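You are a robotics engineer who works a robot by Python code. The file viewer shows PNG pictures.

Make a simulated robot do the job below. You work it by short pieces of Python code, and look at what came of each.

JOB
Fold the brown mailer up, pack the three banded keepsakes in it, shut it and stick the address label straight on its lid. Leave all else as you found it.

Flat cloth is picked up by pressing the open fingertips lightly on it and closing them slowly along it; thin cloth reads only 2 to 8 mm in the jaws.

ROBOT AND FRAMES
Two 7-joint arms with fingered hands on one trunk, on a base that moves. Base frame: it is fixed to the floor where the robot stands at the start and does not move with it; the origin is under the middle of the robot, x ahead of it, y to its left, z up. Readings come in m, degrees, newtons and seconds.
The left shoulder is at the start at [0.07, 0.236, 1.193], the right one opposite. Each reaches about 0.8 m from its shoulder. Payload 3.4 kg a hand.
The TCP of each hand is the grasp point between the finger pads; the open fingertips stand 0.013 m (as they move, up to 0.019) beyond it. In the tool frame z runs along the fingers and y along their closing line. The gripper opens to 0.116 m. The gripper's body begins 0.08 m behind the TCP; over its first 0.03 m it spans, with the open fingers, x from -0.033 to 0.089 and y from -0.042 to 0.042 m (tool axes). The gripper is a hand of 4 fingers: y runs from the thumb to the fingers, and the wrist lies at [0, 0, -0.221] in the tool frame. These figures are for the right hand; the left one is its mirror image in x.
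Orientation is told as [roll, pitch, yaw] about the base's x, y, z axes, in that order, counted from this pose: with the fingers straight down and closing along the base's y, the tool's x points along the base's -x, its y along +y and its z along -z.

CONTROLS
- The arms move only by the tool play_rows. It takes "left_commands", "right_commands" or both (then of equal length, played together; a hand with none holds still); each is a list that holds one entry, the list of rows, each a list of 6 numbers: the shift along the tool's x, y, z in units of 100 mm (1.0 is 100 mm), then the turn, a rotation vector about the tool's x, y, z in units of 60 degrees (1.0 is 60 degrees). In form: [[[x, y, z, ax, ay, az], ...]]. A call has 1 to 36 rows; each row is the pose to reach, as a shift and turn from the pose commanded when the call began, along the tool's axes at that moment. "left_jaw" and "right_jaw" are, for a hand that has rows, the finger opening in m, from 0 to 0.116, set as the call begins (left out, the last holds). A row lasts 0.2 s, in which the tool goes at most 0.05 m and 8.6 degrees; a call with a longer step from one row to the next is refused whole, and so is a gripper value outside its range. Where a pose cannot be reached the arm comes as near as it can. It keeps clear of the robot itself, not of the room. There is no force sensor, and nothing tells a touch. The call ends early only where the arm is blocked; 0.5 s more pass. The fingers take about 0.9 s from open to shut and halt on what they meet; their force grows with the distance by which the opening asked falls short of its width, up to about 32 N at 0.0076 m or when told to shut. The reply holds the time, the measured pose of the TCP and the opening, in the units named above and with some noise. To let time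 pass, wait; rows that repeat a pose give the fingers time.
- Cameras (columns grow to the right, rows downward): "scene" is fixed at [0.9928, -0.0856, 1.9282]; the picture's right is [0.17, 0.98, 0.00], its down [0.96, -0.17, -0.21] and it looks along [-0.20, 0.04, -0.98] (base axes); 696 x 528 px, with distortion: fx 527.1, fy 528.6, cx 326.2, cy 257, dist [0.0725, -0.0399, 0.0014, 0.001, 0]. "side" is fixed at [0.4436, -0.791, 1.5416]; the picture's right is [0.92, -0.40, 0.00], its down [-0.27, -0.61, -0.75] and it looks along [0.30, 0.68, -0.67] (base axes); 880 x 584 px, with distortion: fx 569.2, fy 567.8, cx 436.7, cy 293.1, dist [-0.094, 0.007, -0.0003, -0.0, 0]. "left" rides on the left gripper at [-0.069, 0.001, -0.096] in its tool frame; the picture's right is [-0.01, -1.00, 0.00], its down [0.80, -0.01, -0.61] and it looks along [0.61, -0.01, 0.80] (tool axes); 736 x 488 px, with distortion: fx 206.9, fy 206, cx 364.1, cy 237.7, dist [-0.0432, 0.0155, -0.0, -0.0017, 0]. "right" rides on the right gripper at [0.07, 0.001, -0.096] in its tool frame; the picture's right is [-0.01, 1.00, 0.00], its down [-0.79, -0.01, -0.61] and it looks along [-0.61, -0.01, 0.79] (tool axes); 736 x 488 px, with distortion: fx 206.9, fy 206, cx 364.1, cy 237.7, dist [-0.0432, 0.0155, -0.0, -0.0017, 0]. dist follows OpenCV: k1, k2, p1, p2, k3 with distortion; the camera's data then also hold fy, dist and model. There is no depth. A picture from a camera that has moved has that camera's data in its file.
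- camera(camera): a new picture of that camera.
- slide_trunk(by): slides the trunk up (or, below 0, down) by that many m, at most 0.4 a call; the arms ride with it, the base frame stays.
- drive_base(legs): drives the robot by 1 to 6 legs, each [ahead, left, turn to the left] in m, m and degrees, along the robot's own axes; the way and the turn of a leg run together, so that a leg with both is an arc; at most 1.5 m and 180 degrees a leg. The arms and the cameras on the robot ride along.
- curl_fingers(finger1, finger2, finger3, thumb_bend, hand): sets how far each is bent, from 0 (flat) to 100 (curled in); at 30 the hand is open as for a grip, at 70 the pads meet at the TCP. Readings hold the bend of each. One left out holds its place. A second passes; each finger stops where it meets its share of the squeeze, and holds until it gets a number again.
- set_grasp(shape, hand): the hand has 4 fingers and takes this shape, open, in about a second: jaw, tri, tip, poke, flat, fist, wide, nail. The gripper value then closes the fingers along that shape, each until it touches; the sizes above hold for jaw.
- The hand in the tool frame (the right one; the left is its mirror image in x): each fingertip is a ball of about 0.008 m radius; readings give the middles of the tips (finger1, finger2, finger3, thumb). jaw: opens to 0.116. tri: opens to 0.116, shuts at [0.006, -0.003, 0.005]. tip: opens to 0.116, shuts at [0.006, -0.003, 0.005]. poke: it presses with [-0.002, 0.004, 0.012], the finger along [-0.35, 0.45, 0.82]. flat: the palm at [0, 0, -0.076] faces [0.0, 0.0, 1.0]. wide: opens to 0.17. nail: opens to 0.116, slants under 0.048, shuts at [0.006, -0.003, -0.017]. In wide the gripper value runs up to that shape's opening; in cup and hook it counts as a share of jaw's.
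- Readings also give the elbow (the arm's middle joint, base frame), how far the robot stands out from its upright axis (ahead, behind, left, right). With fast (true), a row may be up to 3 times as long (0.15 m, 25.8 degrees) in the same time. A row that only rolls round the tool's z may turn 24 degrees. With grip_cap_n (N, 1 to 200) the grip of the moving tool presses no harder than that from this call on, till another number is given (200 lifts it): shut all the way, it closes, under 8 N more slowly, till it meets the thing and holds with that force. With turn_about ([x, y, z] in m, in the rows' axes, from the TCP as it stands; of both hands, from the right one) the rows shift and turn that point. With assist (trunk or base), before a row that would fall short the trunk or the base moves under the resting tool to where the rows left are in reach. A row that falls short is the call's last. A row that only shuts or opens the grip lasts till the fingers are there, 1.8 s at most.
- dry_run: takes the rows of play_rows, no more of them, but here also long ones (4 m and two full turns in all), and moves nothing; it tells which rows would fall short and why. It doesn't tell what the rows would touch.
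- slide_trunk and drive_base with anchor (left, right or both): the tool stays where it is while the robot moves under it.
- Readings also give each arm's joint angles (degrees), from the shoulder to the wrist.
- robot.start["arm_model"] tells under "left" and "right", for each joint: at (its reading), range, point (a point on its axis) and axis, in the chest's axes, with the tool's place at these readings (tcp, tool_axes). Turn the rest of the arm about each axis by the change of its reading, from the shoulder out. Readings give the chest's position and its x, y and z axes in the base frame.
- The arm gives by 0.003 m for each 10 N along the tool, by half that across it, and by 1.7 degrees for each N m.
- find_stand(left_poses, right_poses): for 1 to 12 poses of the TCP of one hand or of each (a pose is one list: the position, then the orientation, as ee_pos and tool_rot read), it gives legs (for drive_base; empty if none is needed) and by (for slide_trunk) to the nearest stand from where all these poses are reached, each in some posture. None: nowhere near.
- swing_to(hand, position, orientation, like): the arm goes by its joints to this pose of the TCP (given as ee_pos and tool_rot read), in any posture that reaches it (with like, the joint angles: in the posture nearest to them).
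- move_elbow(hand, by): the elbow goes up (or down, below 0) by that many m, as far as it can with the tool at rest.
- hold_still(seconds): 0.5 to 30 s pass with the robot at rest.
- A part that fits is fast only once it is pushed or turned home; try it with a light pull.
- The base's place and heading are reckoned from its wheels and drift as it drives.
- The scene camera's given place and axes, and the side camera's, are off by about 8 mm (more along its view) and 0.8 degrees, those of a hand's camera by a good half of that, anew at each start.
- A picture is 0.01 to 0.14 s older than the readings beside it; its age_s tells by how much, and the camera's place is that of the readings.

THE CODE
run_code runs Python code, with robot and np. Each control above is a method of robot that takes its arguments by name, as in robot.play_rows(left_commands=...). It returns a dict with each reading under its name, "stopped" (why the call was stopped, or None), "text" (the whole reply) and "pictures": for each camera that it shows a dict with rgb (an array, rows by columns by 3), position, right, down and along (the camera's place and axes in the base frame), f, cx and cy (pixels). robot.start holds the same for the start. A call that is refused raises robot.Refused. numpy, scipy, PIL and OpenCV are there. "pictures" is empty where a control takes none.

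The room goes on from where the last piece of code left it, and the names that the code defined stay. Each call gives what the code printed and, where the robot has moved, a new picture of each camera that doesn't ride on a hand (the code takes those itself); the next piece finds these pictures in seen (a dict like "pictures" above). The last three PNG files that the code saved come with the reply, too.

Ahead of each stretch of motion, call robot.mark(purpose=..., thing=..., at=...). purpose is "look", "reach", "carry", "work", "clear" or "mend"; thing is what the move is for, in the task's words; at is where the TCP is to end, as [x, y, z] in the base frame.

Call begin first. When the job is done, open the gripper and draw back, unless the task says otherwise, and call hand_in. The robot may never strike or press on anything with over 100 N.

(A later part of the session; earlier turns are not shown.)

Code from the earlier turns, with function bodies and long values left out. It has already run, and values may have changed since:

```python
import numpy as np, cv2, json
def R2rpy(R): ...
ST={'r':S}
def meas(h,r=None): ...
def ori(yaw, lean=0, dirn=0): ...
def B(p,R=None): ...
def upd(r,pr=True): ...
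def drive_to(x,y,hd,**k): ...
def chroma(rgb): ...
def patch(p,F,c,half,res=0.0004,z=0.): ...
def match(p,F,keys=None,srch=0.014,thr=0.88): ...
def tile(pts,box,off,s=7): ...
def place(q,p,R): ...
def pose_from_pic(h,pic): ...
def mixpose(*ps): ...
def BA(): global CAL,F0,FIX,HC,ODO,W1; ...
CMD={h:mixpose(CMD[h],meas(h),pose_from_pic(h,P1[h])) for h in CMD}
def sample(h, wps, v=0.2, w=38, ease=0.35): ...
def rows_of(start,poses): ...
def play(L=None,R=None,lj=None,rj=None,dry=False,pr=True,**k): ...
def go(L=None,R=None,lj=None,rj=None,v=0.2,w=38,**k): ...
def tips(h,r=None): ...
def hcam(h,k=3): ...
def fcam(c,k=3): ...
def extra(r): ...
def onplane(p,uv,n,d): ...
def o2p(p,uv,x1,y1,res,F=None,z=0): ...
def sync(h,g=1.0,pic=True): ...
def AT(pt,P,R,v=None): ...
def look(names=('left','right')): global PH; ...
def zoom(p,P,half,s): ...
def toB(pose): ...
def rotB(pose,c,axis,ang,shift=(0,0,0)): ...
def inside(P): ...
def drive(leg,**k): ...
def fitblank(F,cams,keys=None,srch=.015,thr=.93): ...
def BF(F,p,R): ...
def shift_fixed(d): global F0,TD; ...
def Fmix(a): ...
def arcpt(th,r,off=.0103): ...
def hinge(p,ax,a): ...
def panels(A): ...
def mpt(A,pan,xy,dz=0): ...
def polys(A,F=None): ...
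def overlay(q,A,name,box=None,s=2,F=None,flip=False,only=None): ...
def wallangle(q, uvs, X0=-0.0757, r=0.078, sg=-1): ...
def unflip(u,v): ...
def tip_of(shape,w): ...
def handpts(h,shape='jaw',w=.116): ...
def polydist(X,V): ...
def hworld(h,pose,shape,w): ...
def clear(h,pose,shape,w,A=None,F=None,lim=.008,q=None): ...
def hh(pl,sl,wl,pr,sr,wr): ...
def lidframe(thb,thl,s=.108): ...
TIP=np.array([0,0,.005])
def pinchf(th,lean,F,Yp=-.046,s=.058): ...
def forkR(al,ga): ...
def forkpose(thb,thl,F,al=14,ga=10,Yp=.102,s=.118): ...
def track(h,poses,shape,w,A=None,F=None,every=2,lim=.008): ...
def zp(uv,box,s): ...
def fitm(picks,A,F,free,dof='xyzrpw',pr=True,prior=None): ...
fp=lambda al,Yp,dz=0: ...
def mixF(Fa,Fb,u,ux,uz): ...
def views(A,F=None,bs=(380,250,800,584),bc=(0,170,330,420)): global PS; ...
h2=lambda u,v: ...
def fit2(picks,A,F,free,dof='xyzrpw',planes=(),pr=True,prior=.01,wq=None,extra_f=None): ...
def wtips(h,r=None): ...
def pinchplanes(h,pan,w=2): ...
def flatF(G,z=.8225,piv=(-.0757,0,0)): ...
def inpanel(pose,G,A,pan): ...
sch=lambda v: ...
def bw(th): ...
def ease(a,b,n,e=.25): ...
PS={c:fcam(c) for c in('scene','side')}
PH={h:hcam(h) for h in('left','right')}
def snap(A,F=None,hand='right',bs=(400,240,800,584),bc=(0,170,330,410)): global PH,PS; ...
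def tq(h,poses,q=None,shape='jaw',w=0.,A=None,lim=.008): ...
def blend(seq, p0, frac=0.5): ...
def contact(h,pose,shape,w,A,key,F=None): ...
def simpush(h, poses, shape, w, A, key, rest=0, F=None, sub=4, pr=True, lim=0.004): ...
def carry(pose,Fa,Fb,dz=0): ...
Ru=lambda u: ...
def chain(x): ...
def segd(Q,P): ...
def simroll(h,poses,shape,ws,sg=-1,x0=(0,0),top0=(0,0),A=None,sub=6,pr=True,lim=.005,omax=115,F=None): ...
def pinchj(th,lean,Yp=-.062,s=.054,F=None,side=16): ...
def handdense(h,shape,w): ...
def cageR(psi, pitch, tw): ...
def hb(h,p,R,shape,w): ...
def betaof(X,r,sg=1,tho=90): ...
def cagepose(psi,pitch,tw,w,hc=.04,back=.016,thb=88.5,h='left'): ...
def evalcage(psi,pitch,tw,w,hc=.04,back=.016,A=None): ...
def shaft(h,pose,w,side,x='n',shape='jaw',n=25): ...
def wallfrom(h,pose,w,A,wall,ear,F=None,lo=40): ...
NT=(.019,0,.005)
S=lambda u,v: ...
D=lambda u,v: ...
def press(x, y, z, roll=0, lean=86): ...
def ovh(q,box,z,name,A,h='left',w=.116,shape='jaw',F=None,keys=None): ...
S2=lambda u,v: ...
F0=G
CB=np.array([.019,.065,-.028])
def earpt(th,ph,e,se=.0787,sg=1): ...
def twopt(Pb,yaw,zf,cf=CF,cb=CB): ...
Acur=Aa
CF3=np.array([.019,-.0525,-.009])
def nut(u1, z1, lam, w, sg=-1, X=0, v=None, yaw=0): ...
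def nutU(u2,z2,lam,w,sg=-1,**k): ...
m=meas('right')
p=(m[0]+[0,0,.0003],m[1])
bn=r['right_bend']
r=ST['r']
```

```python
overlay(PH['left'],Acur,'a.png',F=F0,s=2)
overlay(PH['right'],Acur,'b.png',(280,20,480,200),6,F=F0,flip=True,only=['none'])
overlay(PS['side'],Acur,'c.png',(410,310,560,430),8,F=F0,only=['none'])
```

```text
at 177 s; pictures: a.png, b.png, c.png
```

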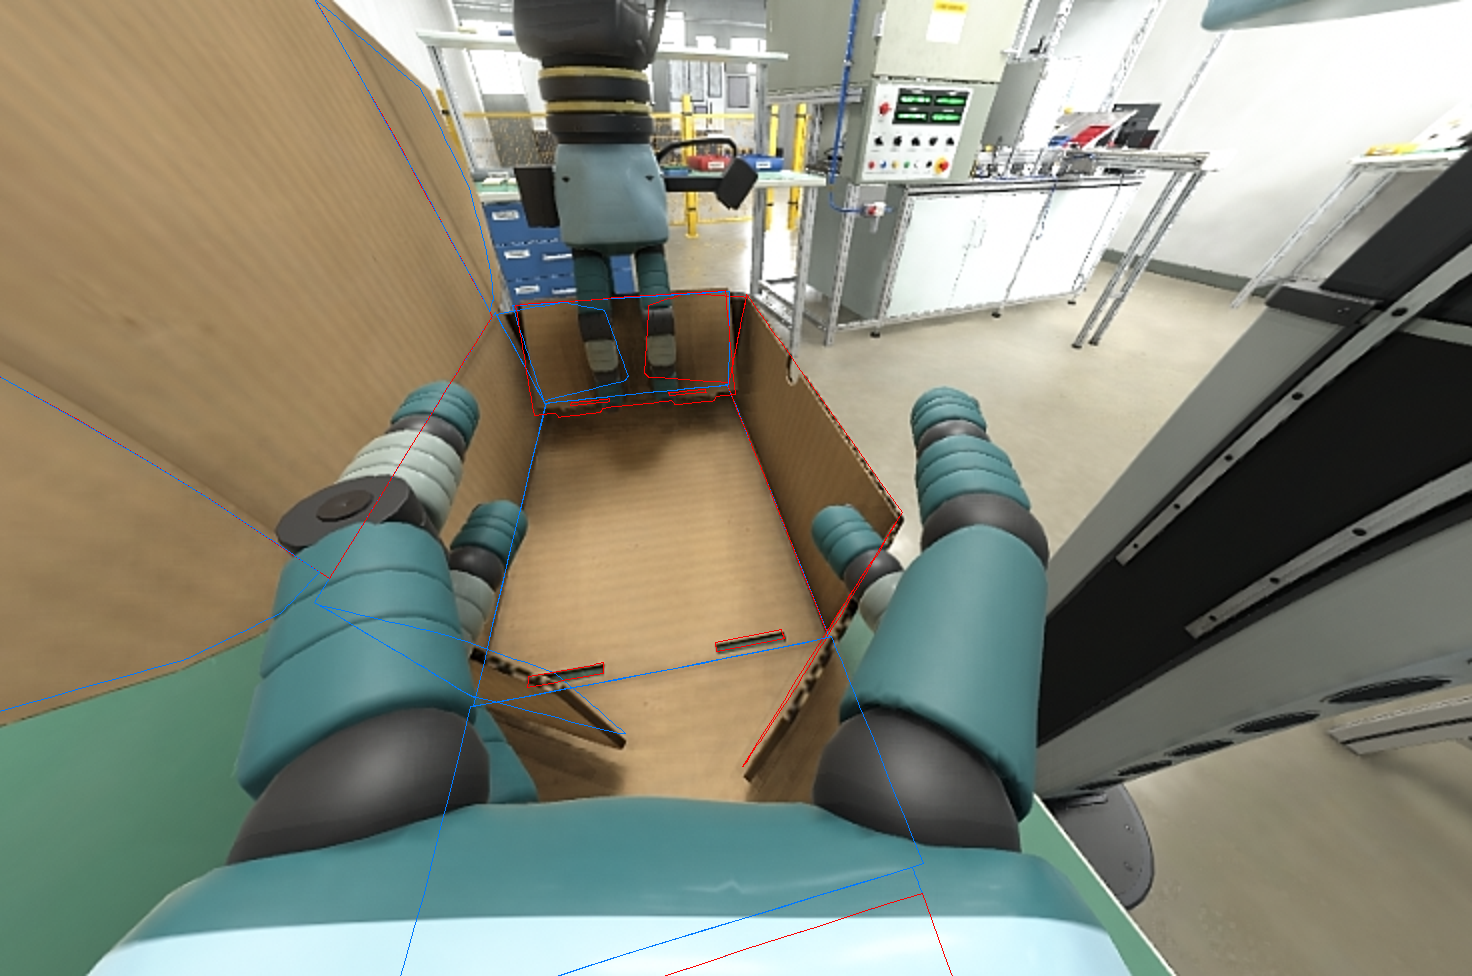

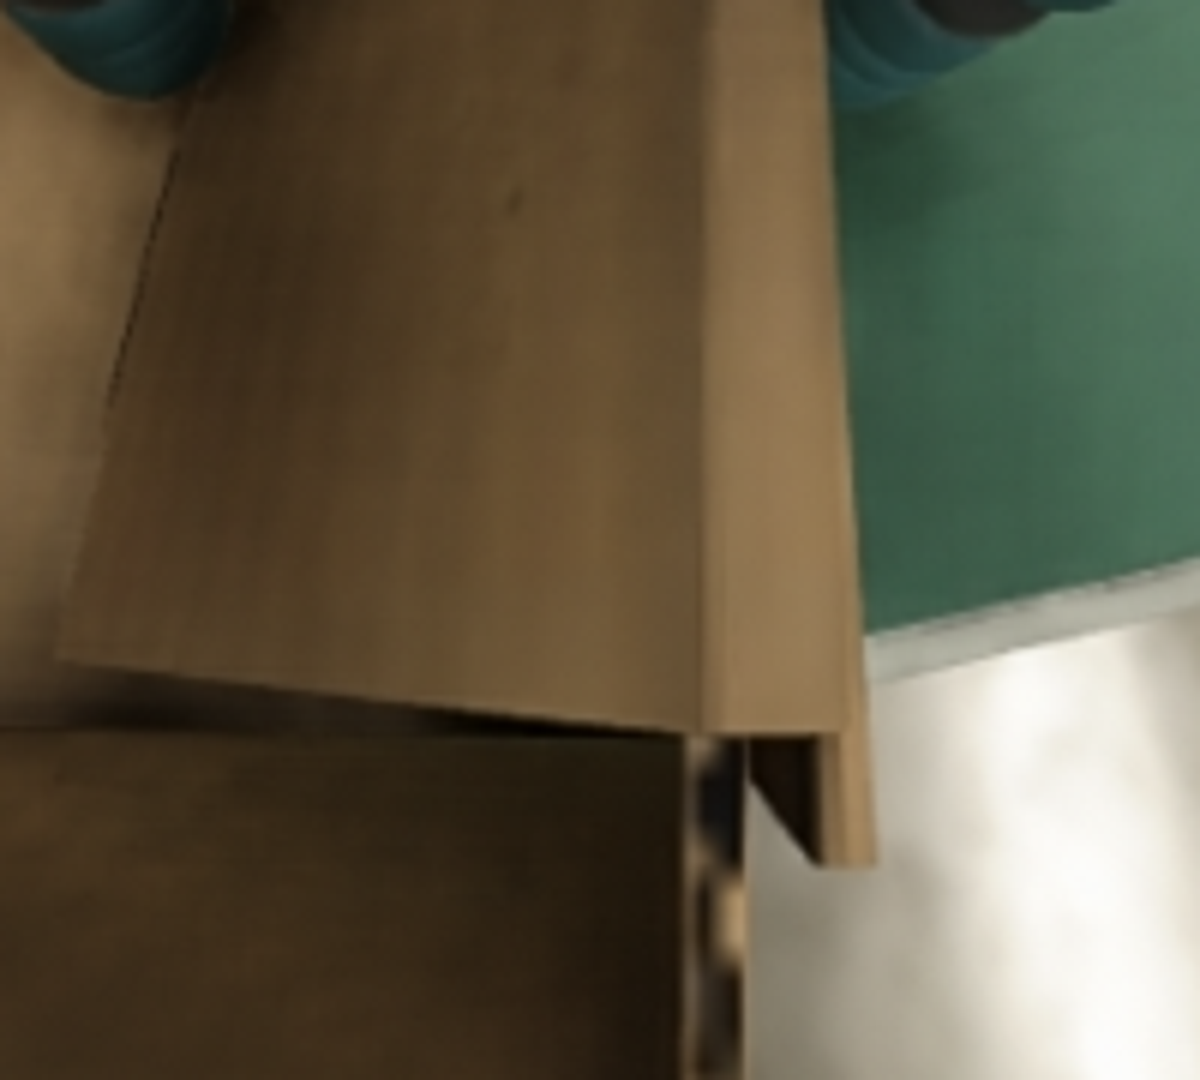

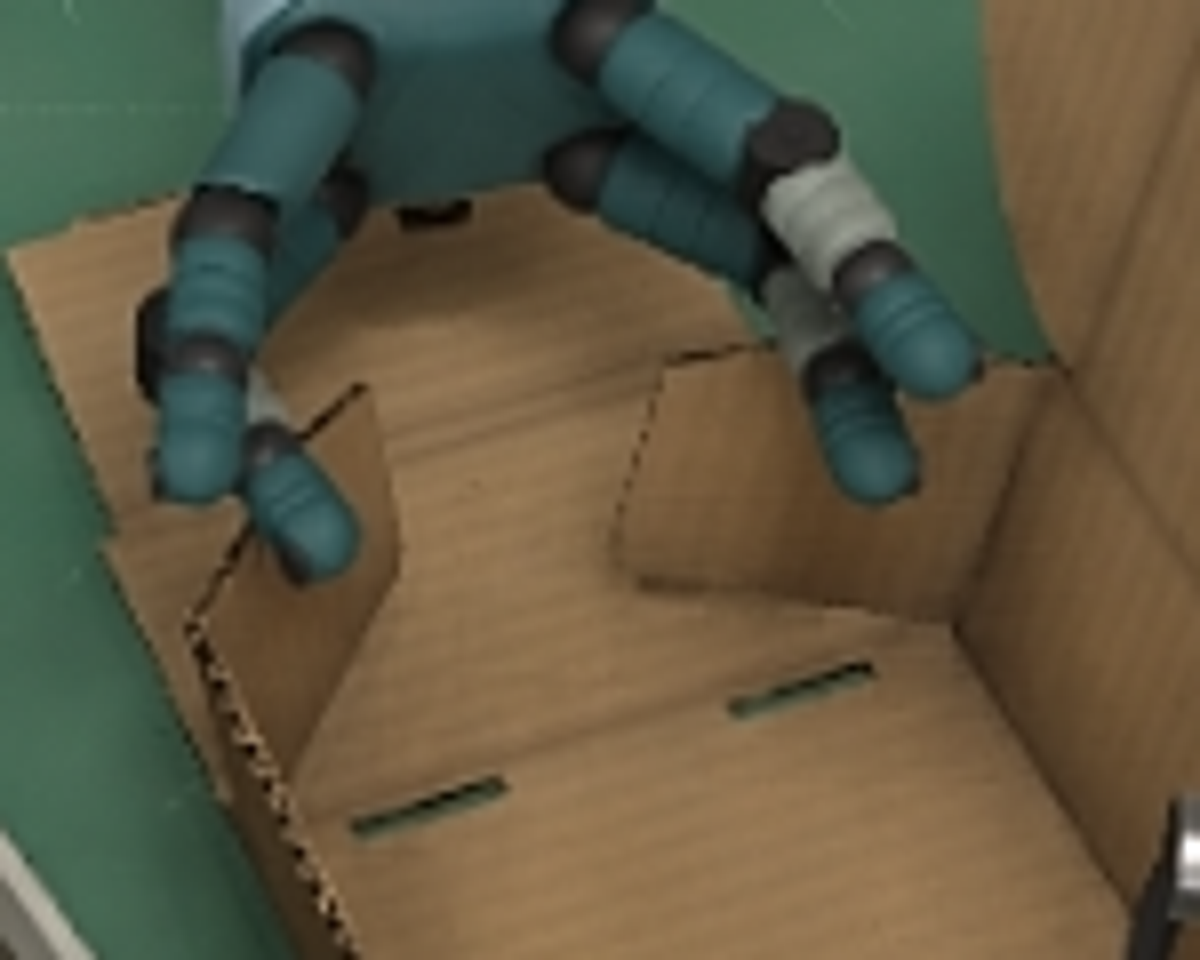

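```python
pl,Rl=toB(CMD['left']); cb0=pl+Rl@CB; cf0=pl+Rl@CF3; print(cb0,cf0)
pm,Rm=toB(meas('left')); print(pm+Rm@CB,pm+Rm@CF3)
print(earpt(80,46,.033,sg=-1),earpt(91,52,.033,sg=-1),earpt(80,65,.029),earpt(86,65,.029))
pr_,Rr_=toB(CMD['right']); OT=np.array([0,-.013,.005]); print(pr_+Rr_@OT)
Lw=[twopt(cb0+[.002,0,.0045],-11.5,cf0[2]-.0004,cf=CF3)+(.02,),twopt(cb0+[.015,-.003,.0045],-11.5,cf0[2]-.0016,cf=CF3)+(.02,)]
for w in Lw: p,R=toB(w[:2]); print(p+R@CB,p+R@CF3)
Rw=[AT(OT,pr_+Rr_@OT+[0,.001,0],ori(0,10,270))]
Ls=sample('left',Lw,.02,15); Rs=sample('right',Rw,.03,15); print(len(Ls),len(Rs))
track('left',Ls,'jaw',.116,{**Acur,'f':88},F0,every=3,lim=.003)
track('right',Rs,'jaw',.054,None,F0,every=3)
```

```text
[0.049  0.1284 0.0818] [-0.0699  0.1332  0.0797]
[0.05  0.128 0.084] [-0.0689  0.1326  0.082 ]
[-0.066   0.1379  0.0816] [-0.0483  0.1353  0.0782] [0.0635 0.1273 0.0821] [0.055  0.1273 0.0803]
[-0.0009 -0.1256  0.0297]
[0.051  0.1284 0.0863] [-0.0677  0.1332  0.0793]
[0.064  0.1254 0.0863] [-0.0547  0.1302  0.0781]
6 5
  l 0 [ 37.  57. -66.  91. -22.  62. 157.] 0.0 0.0 ['f:tip-n 1', 'fL:tip-n 1', 'bL:mid+n -7']
  l 3 [ 37.  55. -66.  89. -22.  63. 156.] 0.0 0.0 ['f:tip-n -3', 'fL:tip-n -7', 'bL:mid+n -3']
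  l 5 [ 38.  54. -66.  88. -23.  64. 156.] 0.0 0.0 ['f:tip-n -0', 'fL:mid-n -8', 'bL:mid+n -3']
  r 0 [ 103.   32. -127.  102.  -83.   57.  149.] 0.0 0.0 []
  r 3 [ 102.   37. -125.  103.  -80.   54.  143.] 0.0 0.0 []
  r 4 [ 101.   38. -125.  103.  -80.   53.  142.] 0.0 0.0 []
at 177 s; pictures: none, as the robot has not moved
```

```python
Lw=[twopt(cb0+[.002,0,.0045],-11.5,cf0[2]-.0006,cf=CF3)+(.02,),twopt(cb0+[.015,-.003,.0045],-11.5,cf0[2]-.0026,cf=CF3)+(.02,)]
Ls=sample('left',Lw,.02,15)
robot.mark(purpose='mend',thing='front wall of the mailer',at=list(map(float,Lw[-1][0])))
play([CMD['left']]*2+Ls,Rs)
pm,Rm=toB(meas('left')); print(pm+Rm@CB,pm+Rm@CF3); print(ST['r']['left_bend'],ST['r']['right_bend'])
for h in('left','right'): print((wtips(h)-F0[0])@F0[1])
Acur.update(f=89,sR=66,iR=66)
snap(Acur,F0,'right')
```

```text
left B [-0.0078  0.1106  0.1007] err mm [-1.3  0.7  1.8] rot [0.2 0.2 0.4] open 0.1176 q [ 37.  56. -66.  90. -22.  63. 155.]
right B [-0.0013 -0.1138  0.0358] err mm [-0.4 -1.1 -1. ] rot [ 0.   0.2 -0.2] open 0.0531 q [ 102.   38. -125.  104.  -80.   53.  143.]
t 179.2 stopped None
[0.0625 0.1266 0.0879] [-0.0561  0.1306  0.0791]
[29.0, 33.0, 48.0, 25.0] [37.0, 37.0, 66.0, 67.0]
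[[ 0.0552  0.0919  0.1237]
 [ 0.0531  0.1004  0.0855]
 [-0.0454  0.1214  0.0789]
 [-0.075   0.1176  0.1137]]
[[-0.0201 -0.0589  0.0423]
 [ 0.0174 -0.0579  0.0429]
 [ 0.0177 -0.1249  0.0275]
 [-0.02   -0.1257  0.0287]]
at 179 s; pictures: scene, side, b.png, a.png, c.png
```

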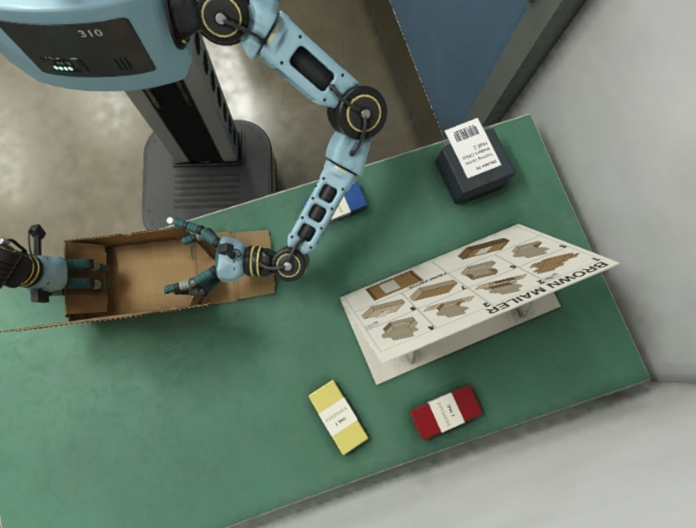

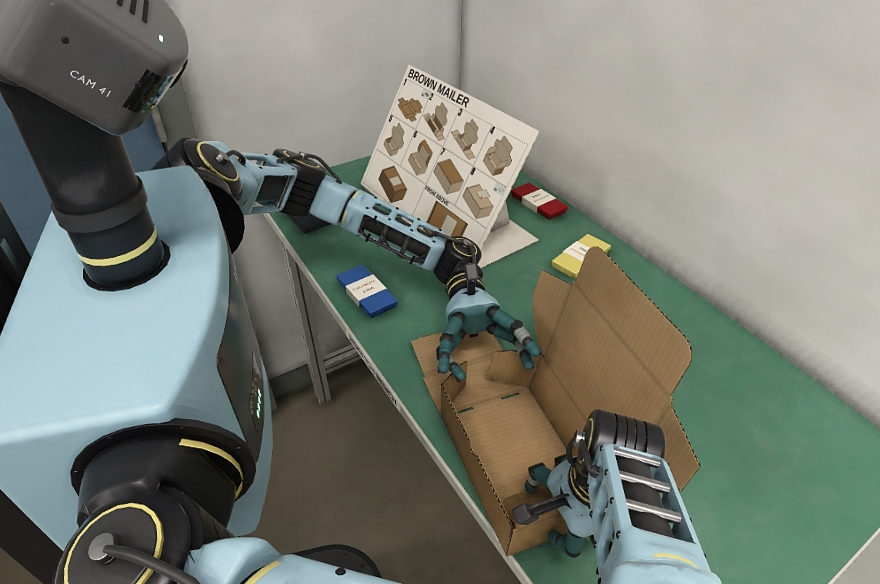

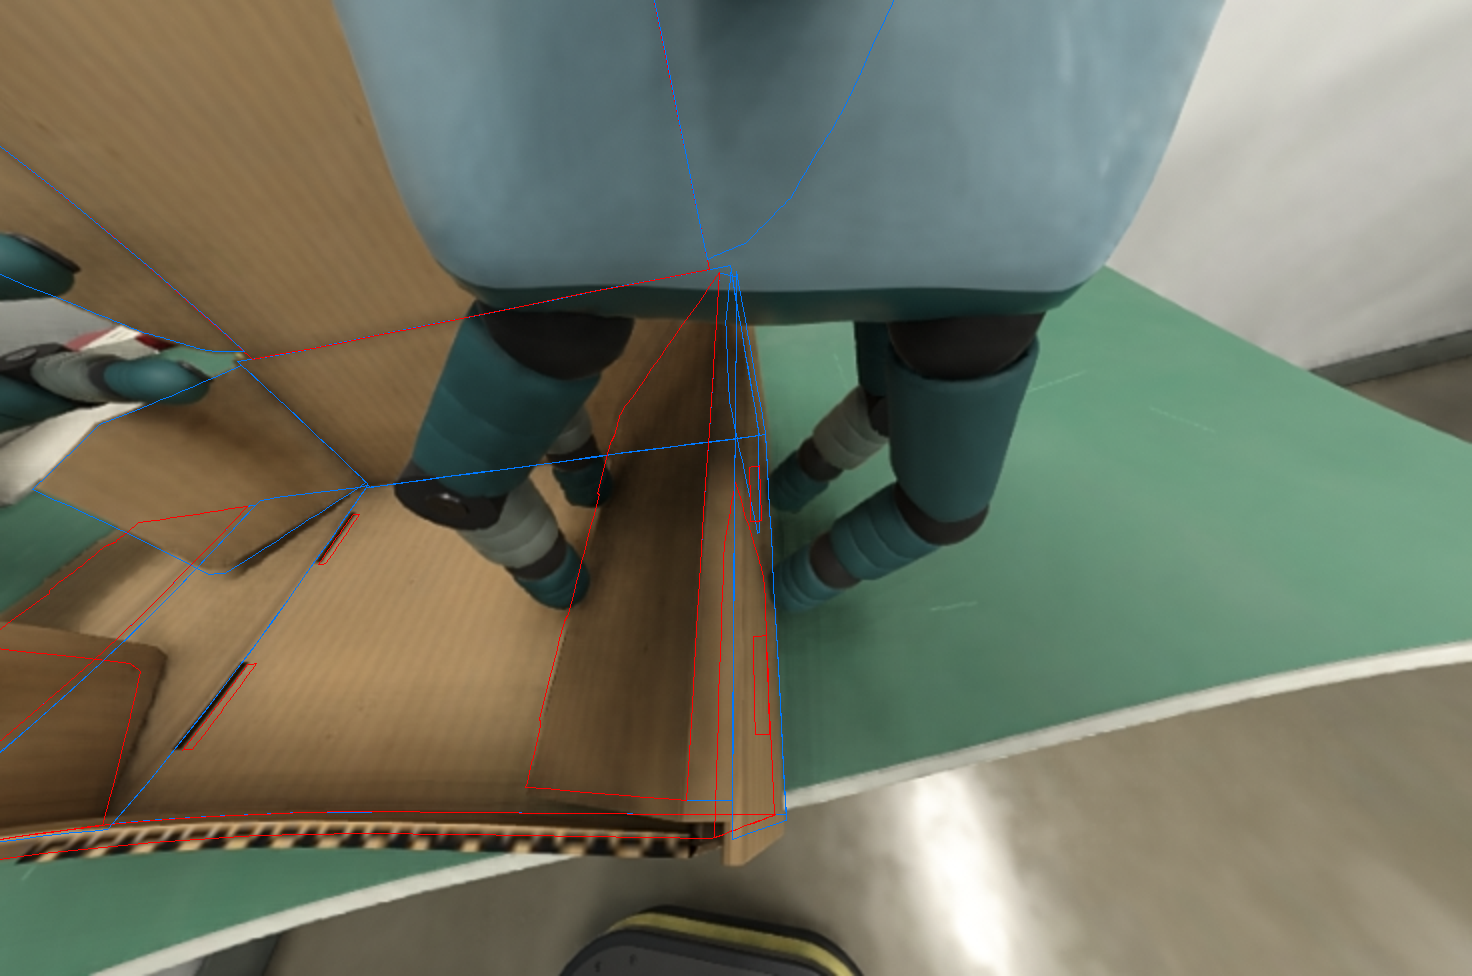

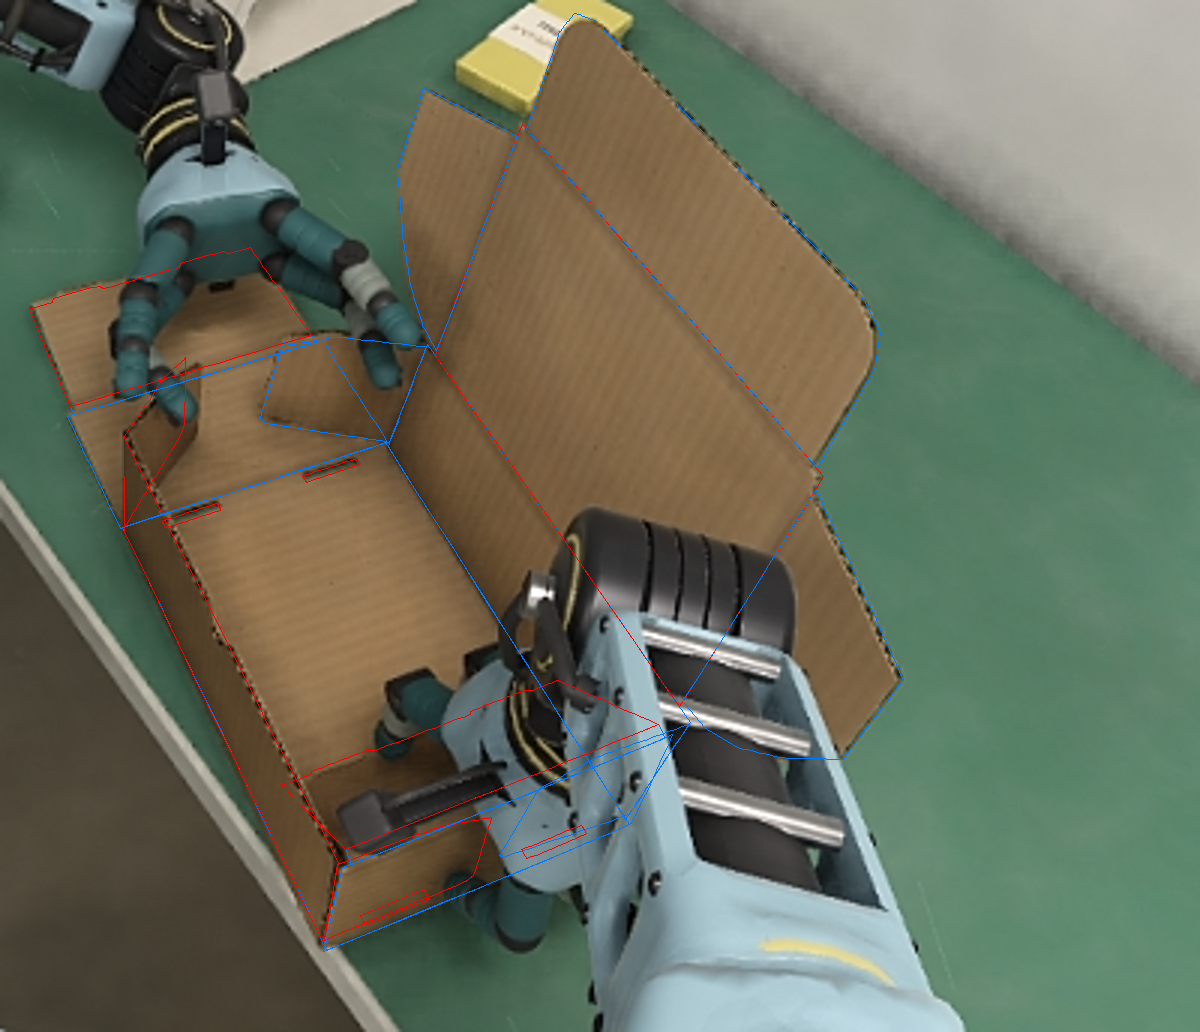

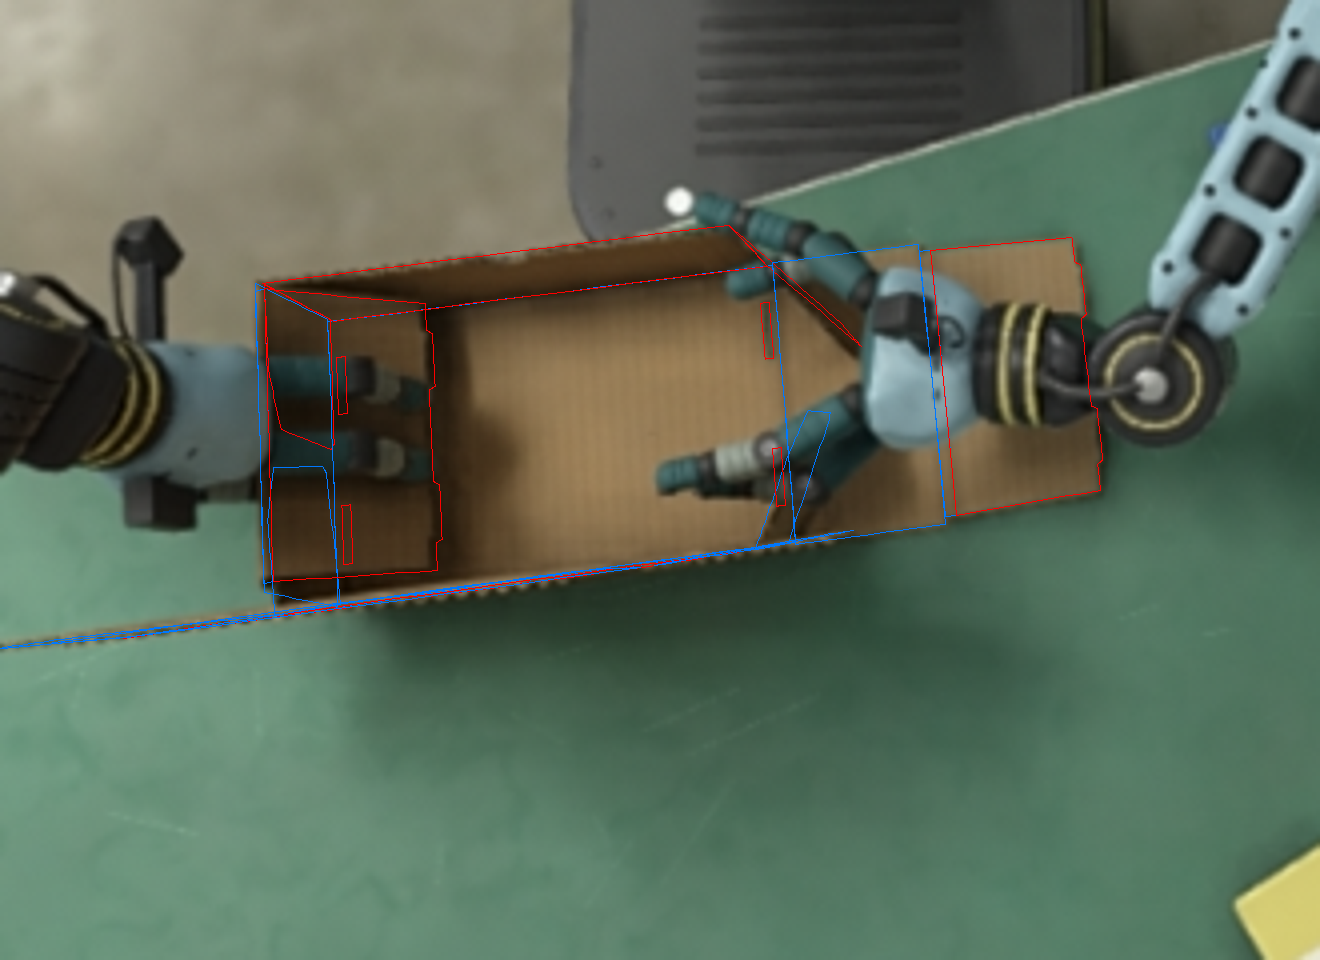

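```python
pl,Rl=toB(CMD['left']); cb1=pl+Rl@CB; cf1=pl+Rl@CF3; print(cb1,cf1)
Lw=[twopt([cb1[0]+.0035,cb1[1],.0850],-11.5,.0765,cf=CF3)+(.02,),twopt([cb1[0]+.0035,cb1[1],.0790],-11.5,.0765,cf=CF3)+(.02,)]
Ls=sample('left',Lw,.02,12); keep=CMD['left']; CMD['left']=Ls[-1]
Lw2=[twopt([cb1[0]-.0045,cb1[1],.0776],-11.5,.0783,cf=CF3)+(.015,)]
Ls2=sample('left',Lw2,.015,12); CMD['left']=keep
robot.mark(purpose='mend',thing='back wall of the mailer',at=list(map(float,Lw2[-1][0])))
play(Ls+[Ls[-1]]+Ls2)
pm,Rm=toB(meas('left')); print(pm+Rm@CB,pm+Rm@CF3); print(ST['r']['left_bend'],ST['r']['right_bend'])
for h in('left','right'): print((wtips(h)-F0[0])@F0[1])
Acur.update(f=85.5,b=85.5)
snap(Acur,F0,'right')
```

```text
[0.064  0.1254 0.0863] [-0.0546  0.1301  0.0771]
left B [-0.009   0.1097  0.1001] err mm [0.8 0.1 4.4] rot [ 0.2 -0.4  0.4] open 0.1176 q [ 38.  56. -67.  90. -22.  62. 159.]
right B [-0.0013 -0.114   0.0357] err mm [-0.4 -1.3 -1.1] rot [ 0.   0.2 -0.2] open 0.0527 q [ 102.   38. -125.  104.  -80.   53.  143.]
t 181.7 stopped None
[0.0603 0.126  0.0826] [-0.0587  0.1301  0.0824]
[29.0, 33.0, 59.0, 25.0] [37.0, 37.0, 66.0, 67.0]
[[ 0.0556  0.0907  0.1182]
 [ 0.0524  0.1003  0.0806]
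 [-0.0333  0.1269  0.0818]
 [-0.075   0.1165  0.1181]]
[[-0.0201 -0.0591  0.0422]
 [ 0.0174 -0.0581  0.0428]
 [ 0.0177 -0.1251  0.0274]
 [-0.0198 -0.1251  0.0288]]
at 182 s; pictures: scene, side, b.png, a.png, c.png
```

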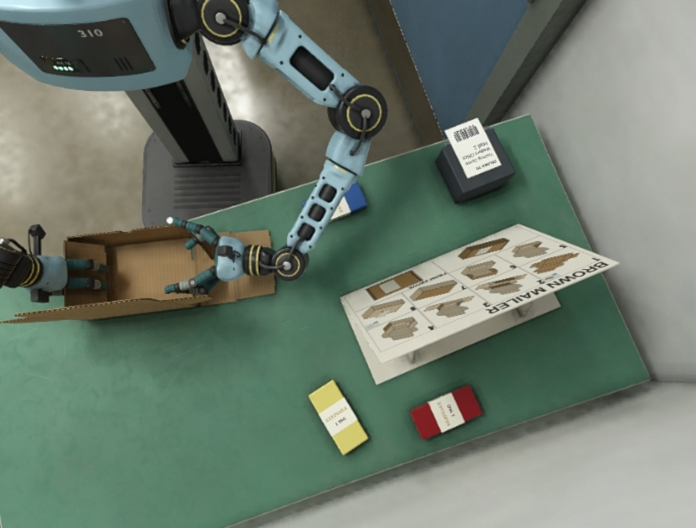

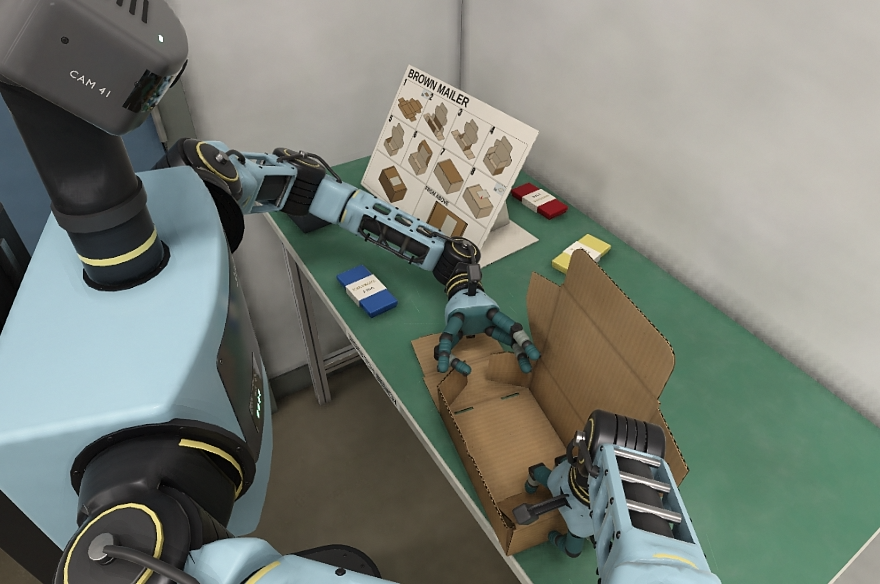

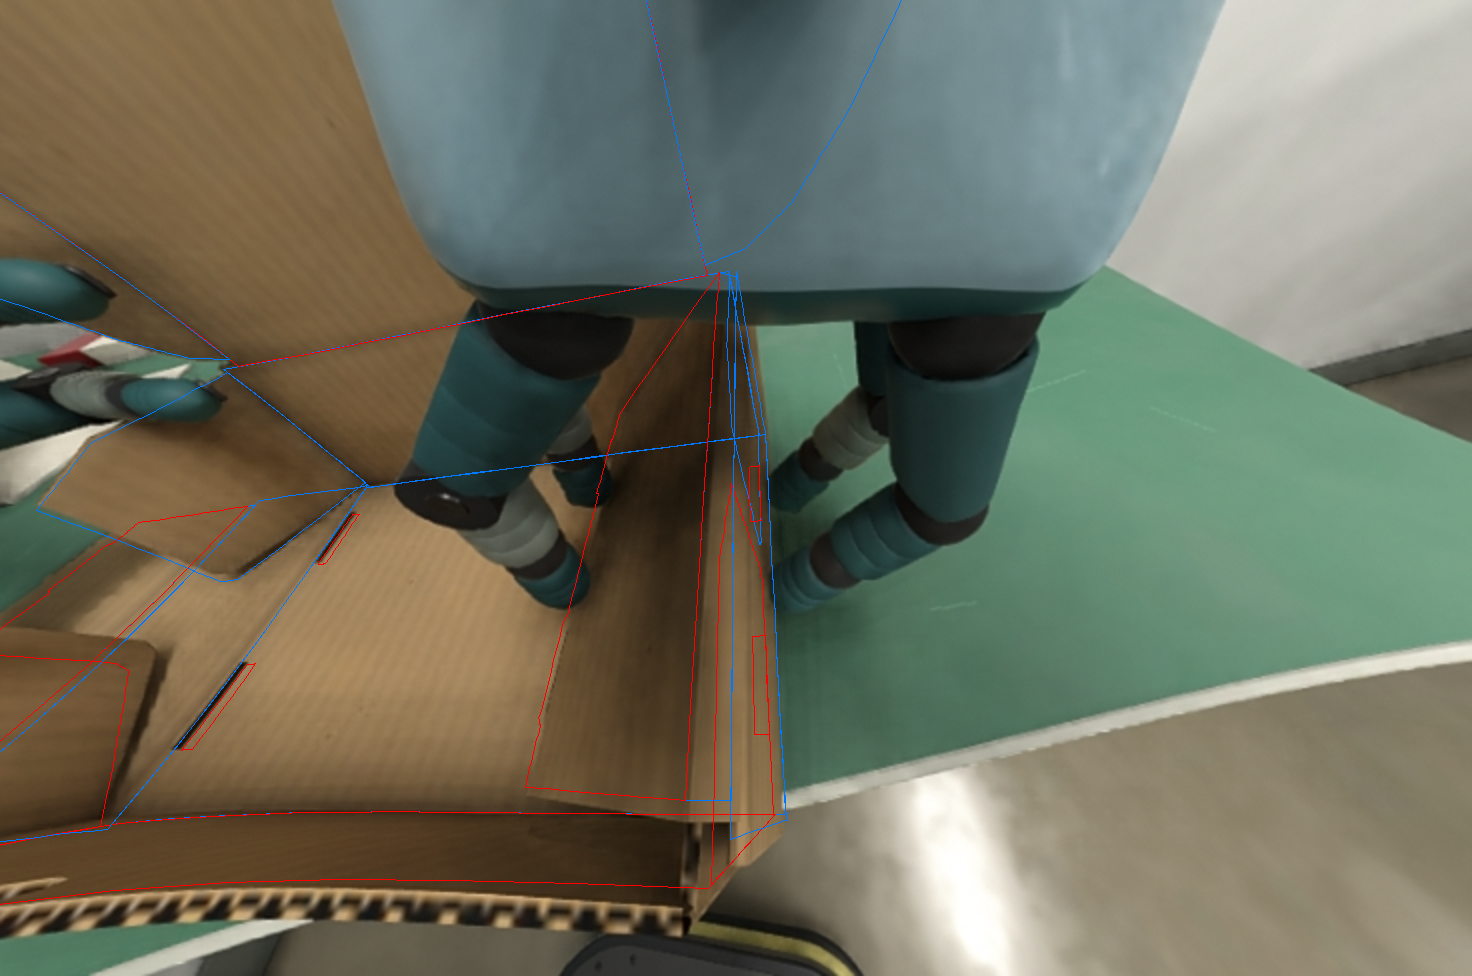

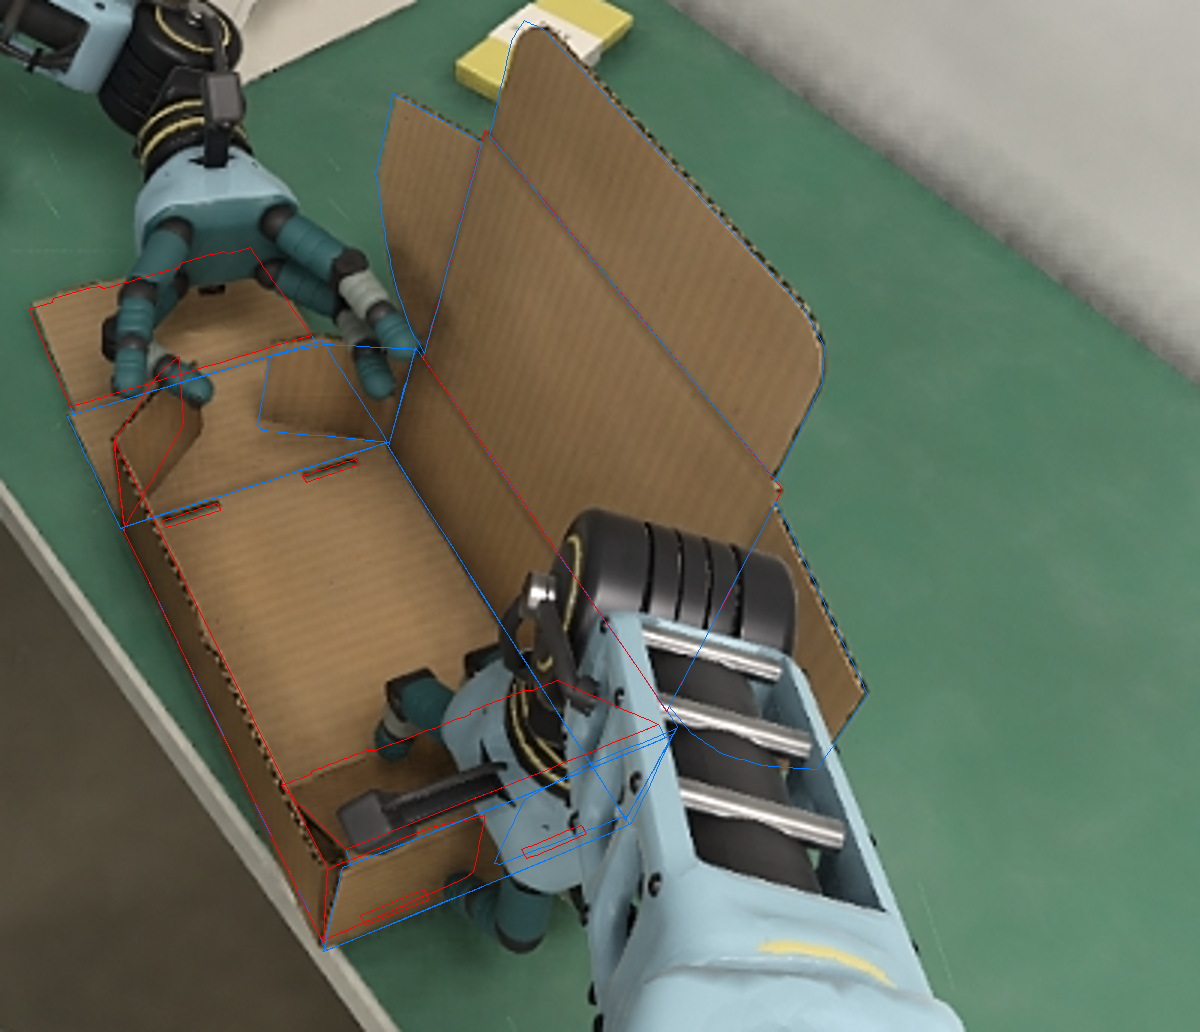

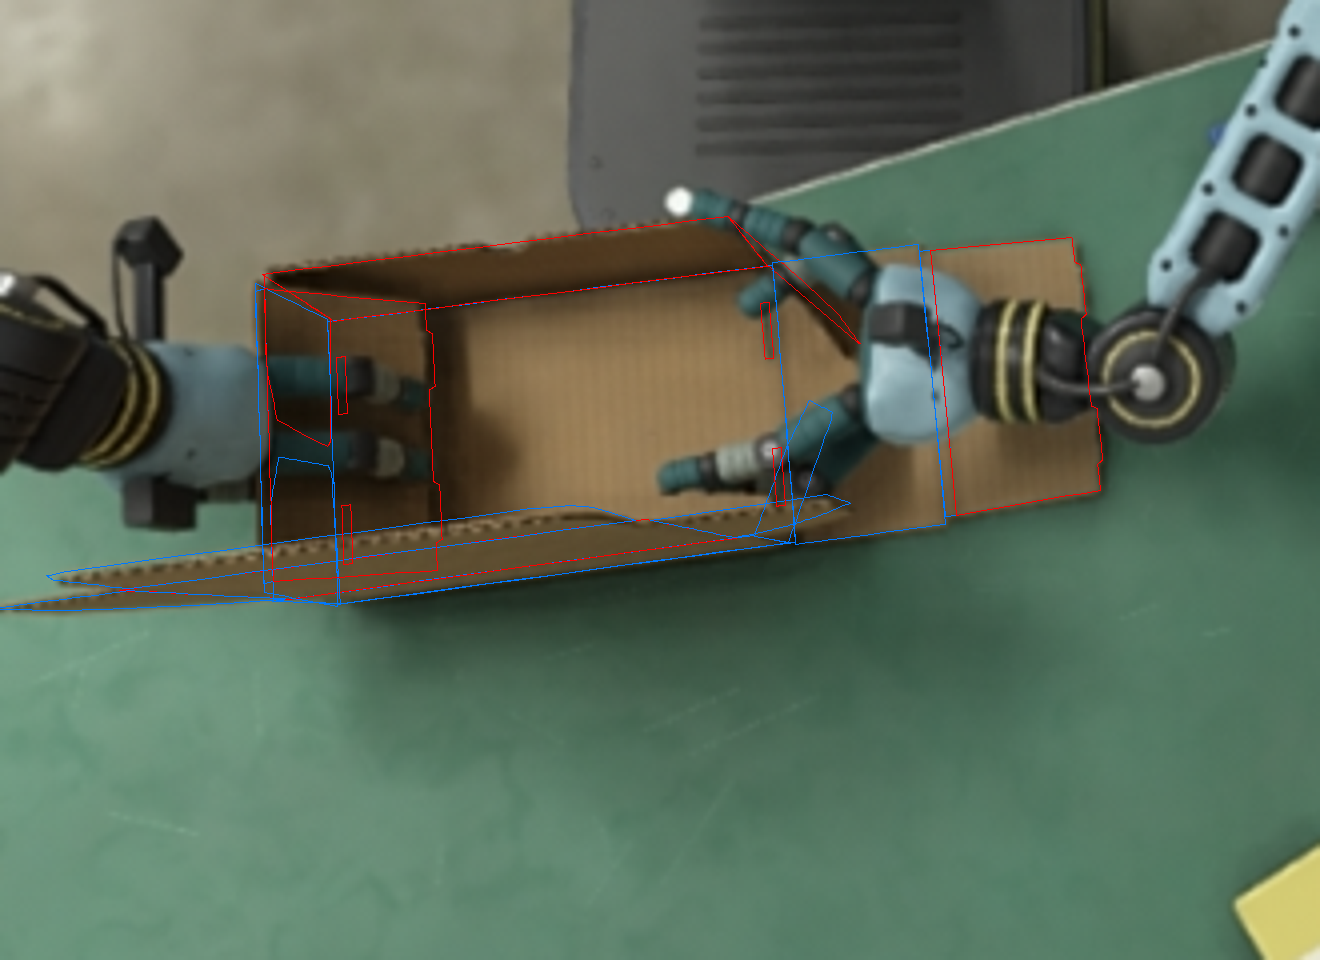

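```python
pl,Rl=toB(CMD['left']); cb1=pl+Rl@CB; cf1=pl+Rl@CF3; print(cb1,cf1)
Lw=[twopt([cb1[0]+.0025,cb1[1],.0790],-11.5,.0778,cf=CF3)+(.01,)]
Ls=sample('left',Lw,.01,12)
Rw=[AT(TIP,(-.001,-.1125,.023),ori(0,0,270))]
Rs=sample('right',Rw,.03,20); print(len(Ls),len(Rs))
robot.mark(purpose='work',thing='right side wall of the mailer',at=list(map(float,Rw[-1][0])))
play(Ls,[Rs[0]])
```

```text
[0.0595 0.1254 0.0776] [-0.0594  0.1302  0.0783]
3 5
left B [-0.0069  0.109   0.0977] err mm [ 0.6 -0.6  1.6] rot [ 0.6 -0.2  0.3] open 0.1176 q [ 38.  55. -66.  89. -22.  62. 159.]
right B [-0.0016 -0.114   0.0354] err mm [-0.7 -1.3 -0.7] rot [-0.2  0.4 -0.1] open 0.0503 q [ 102.   38. -125.  104.  -81.   54.  144.]
t 183.0 stopped None
at 183 s; pictures: scene, side
```

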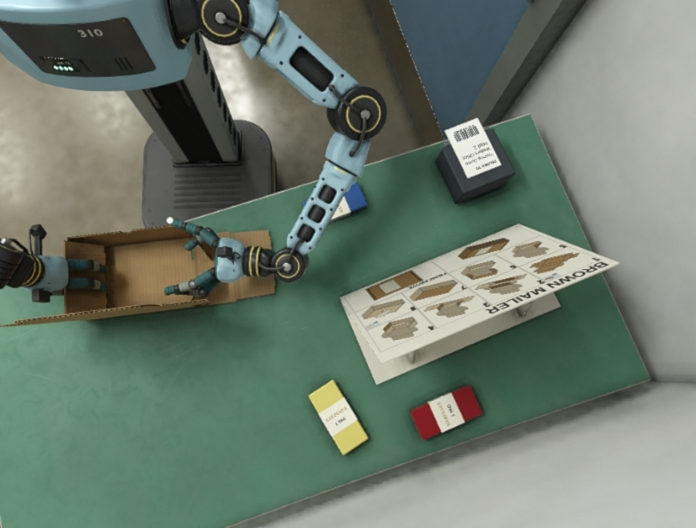

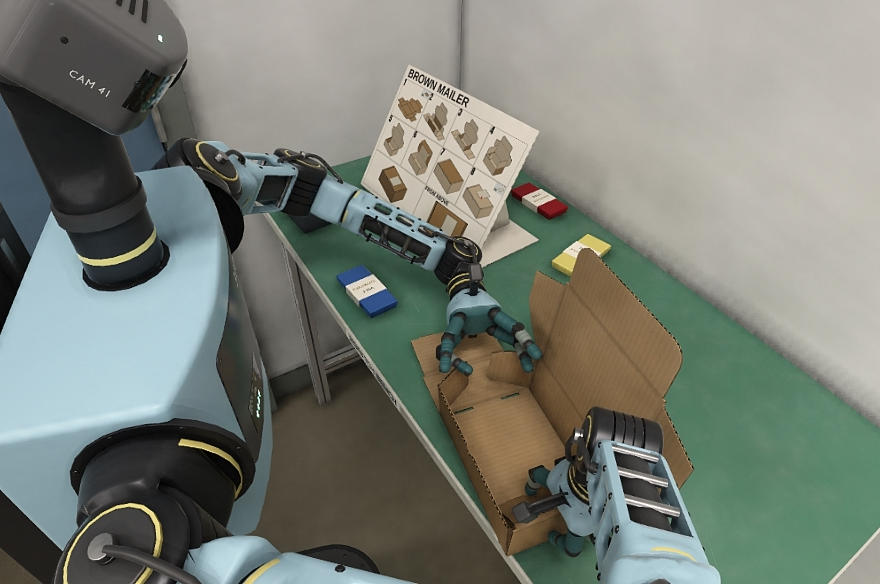

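```python
print(ST['r']['left_bend'],ST['r']['right_bend'])
for h in('left','right'): print((wtips(h)-F0[0])@F0[1])
F0=(F0[0]+F0[1]@np.array([0,.0015,0]),F0[1])
Acur.update(f=84.5,b=84)
snap(Acur,F0,'right')
```

```text
[29.0, 34.0, 58.0, 25.0] [39.0, 39.0, 66.0, 67.0]
[[ 0.0574  0.0899  0.1164]
 [ 0.0531  0.0993  0.0794]
 [-0.0319  0.1271  0.0791]
 [-0.0732  0.1158  0.115 ]]
[[-0.0196 -0.06    0.0389]
 [ 0.018  -0.0624  0.0381]
 [ 0.0174 -0.1252  0.0272]
 [-0.0201 -0.1252  0.0288]]
at 183 s; pictures: b.png, a.png, c.png
```

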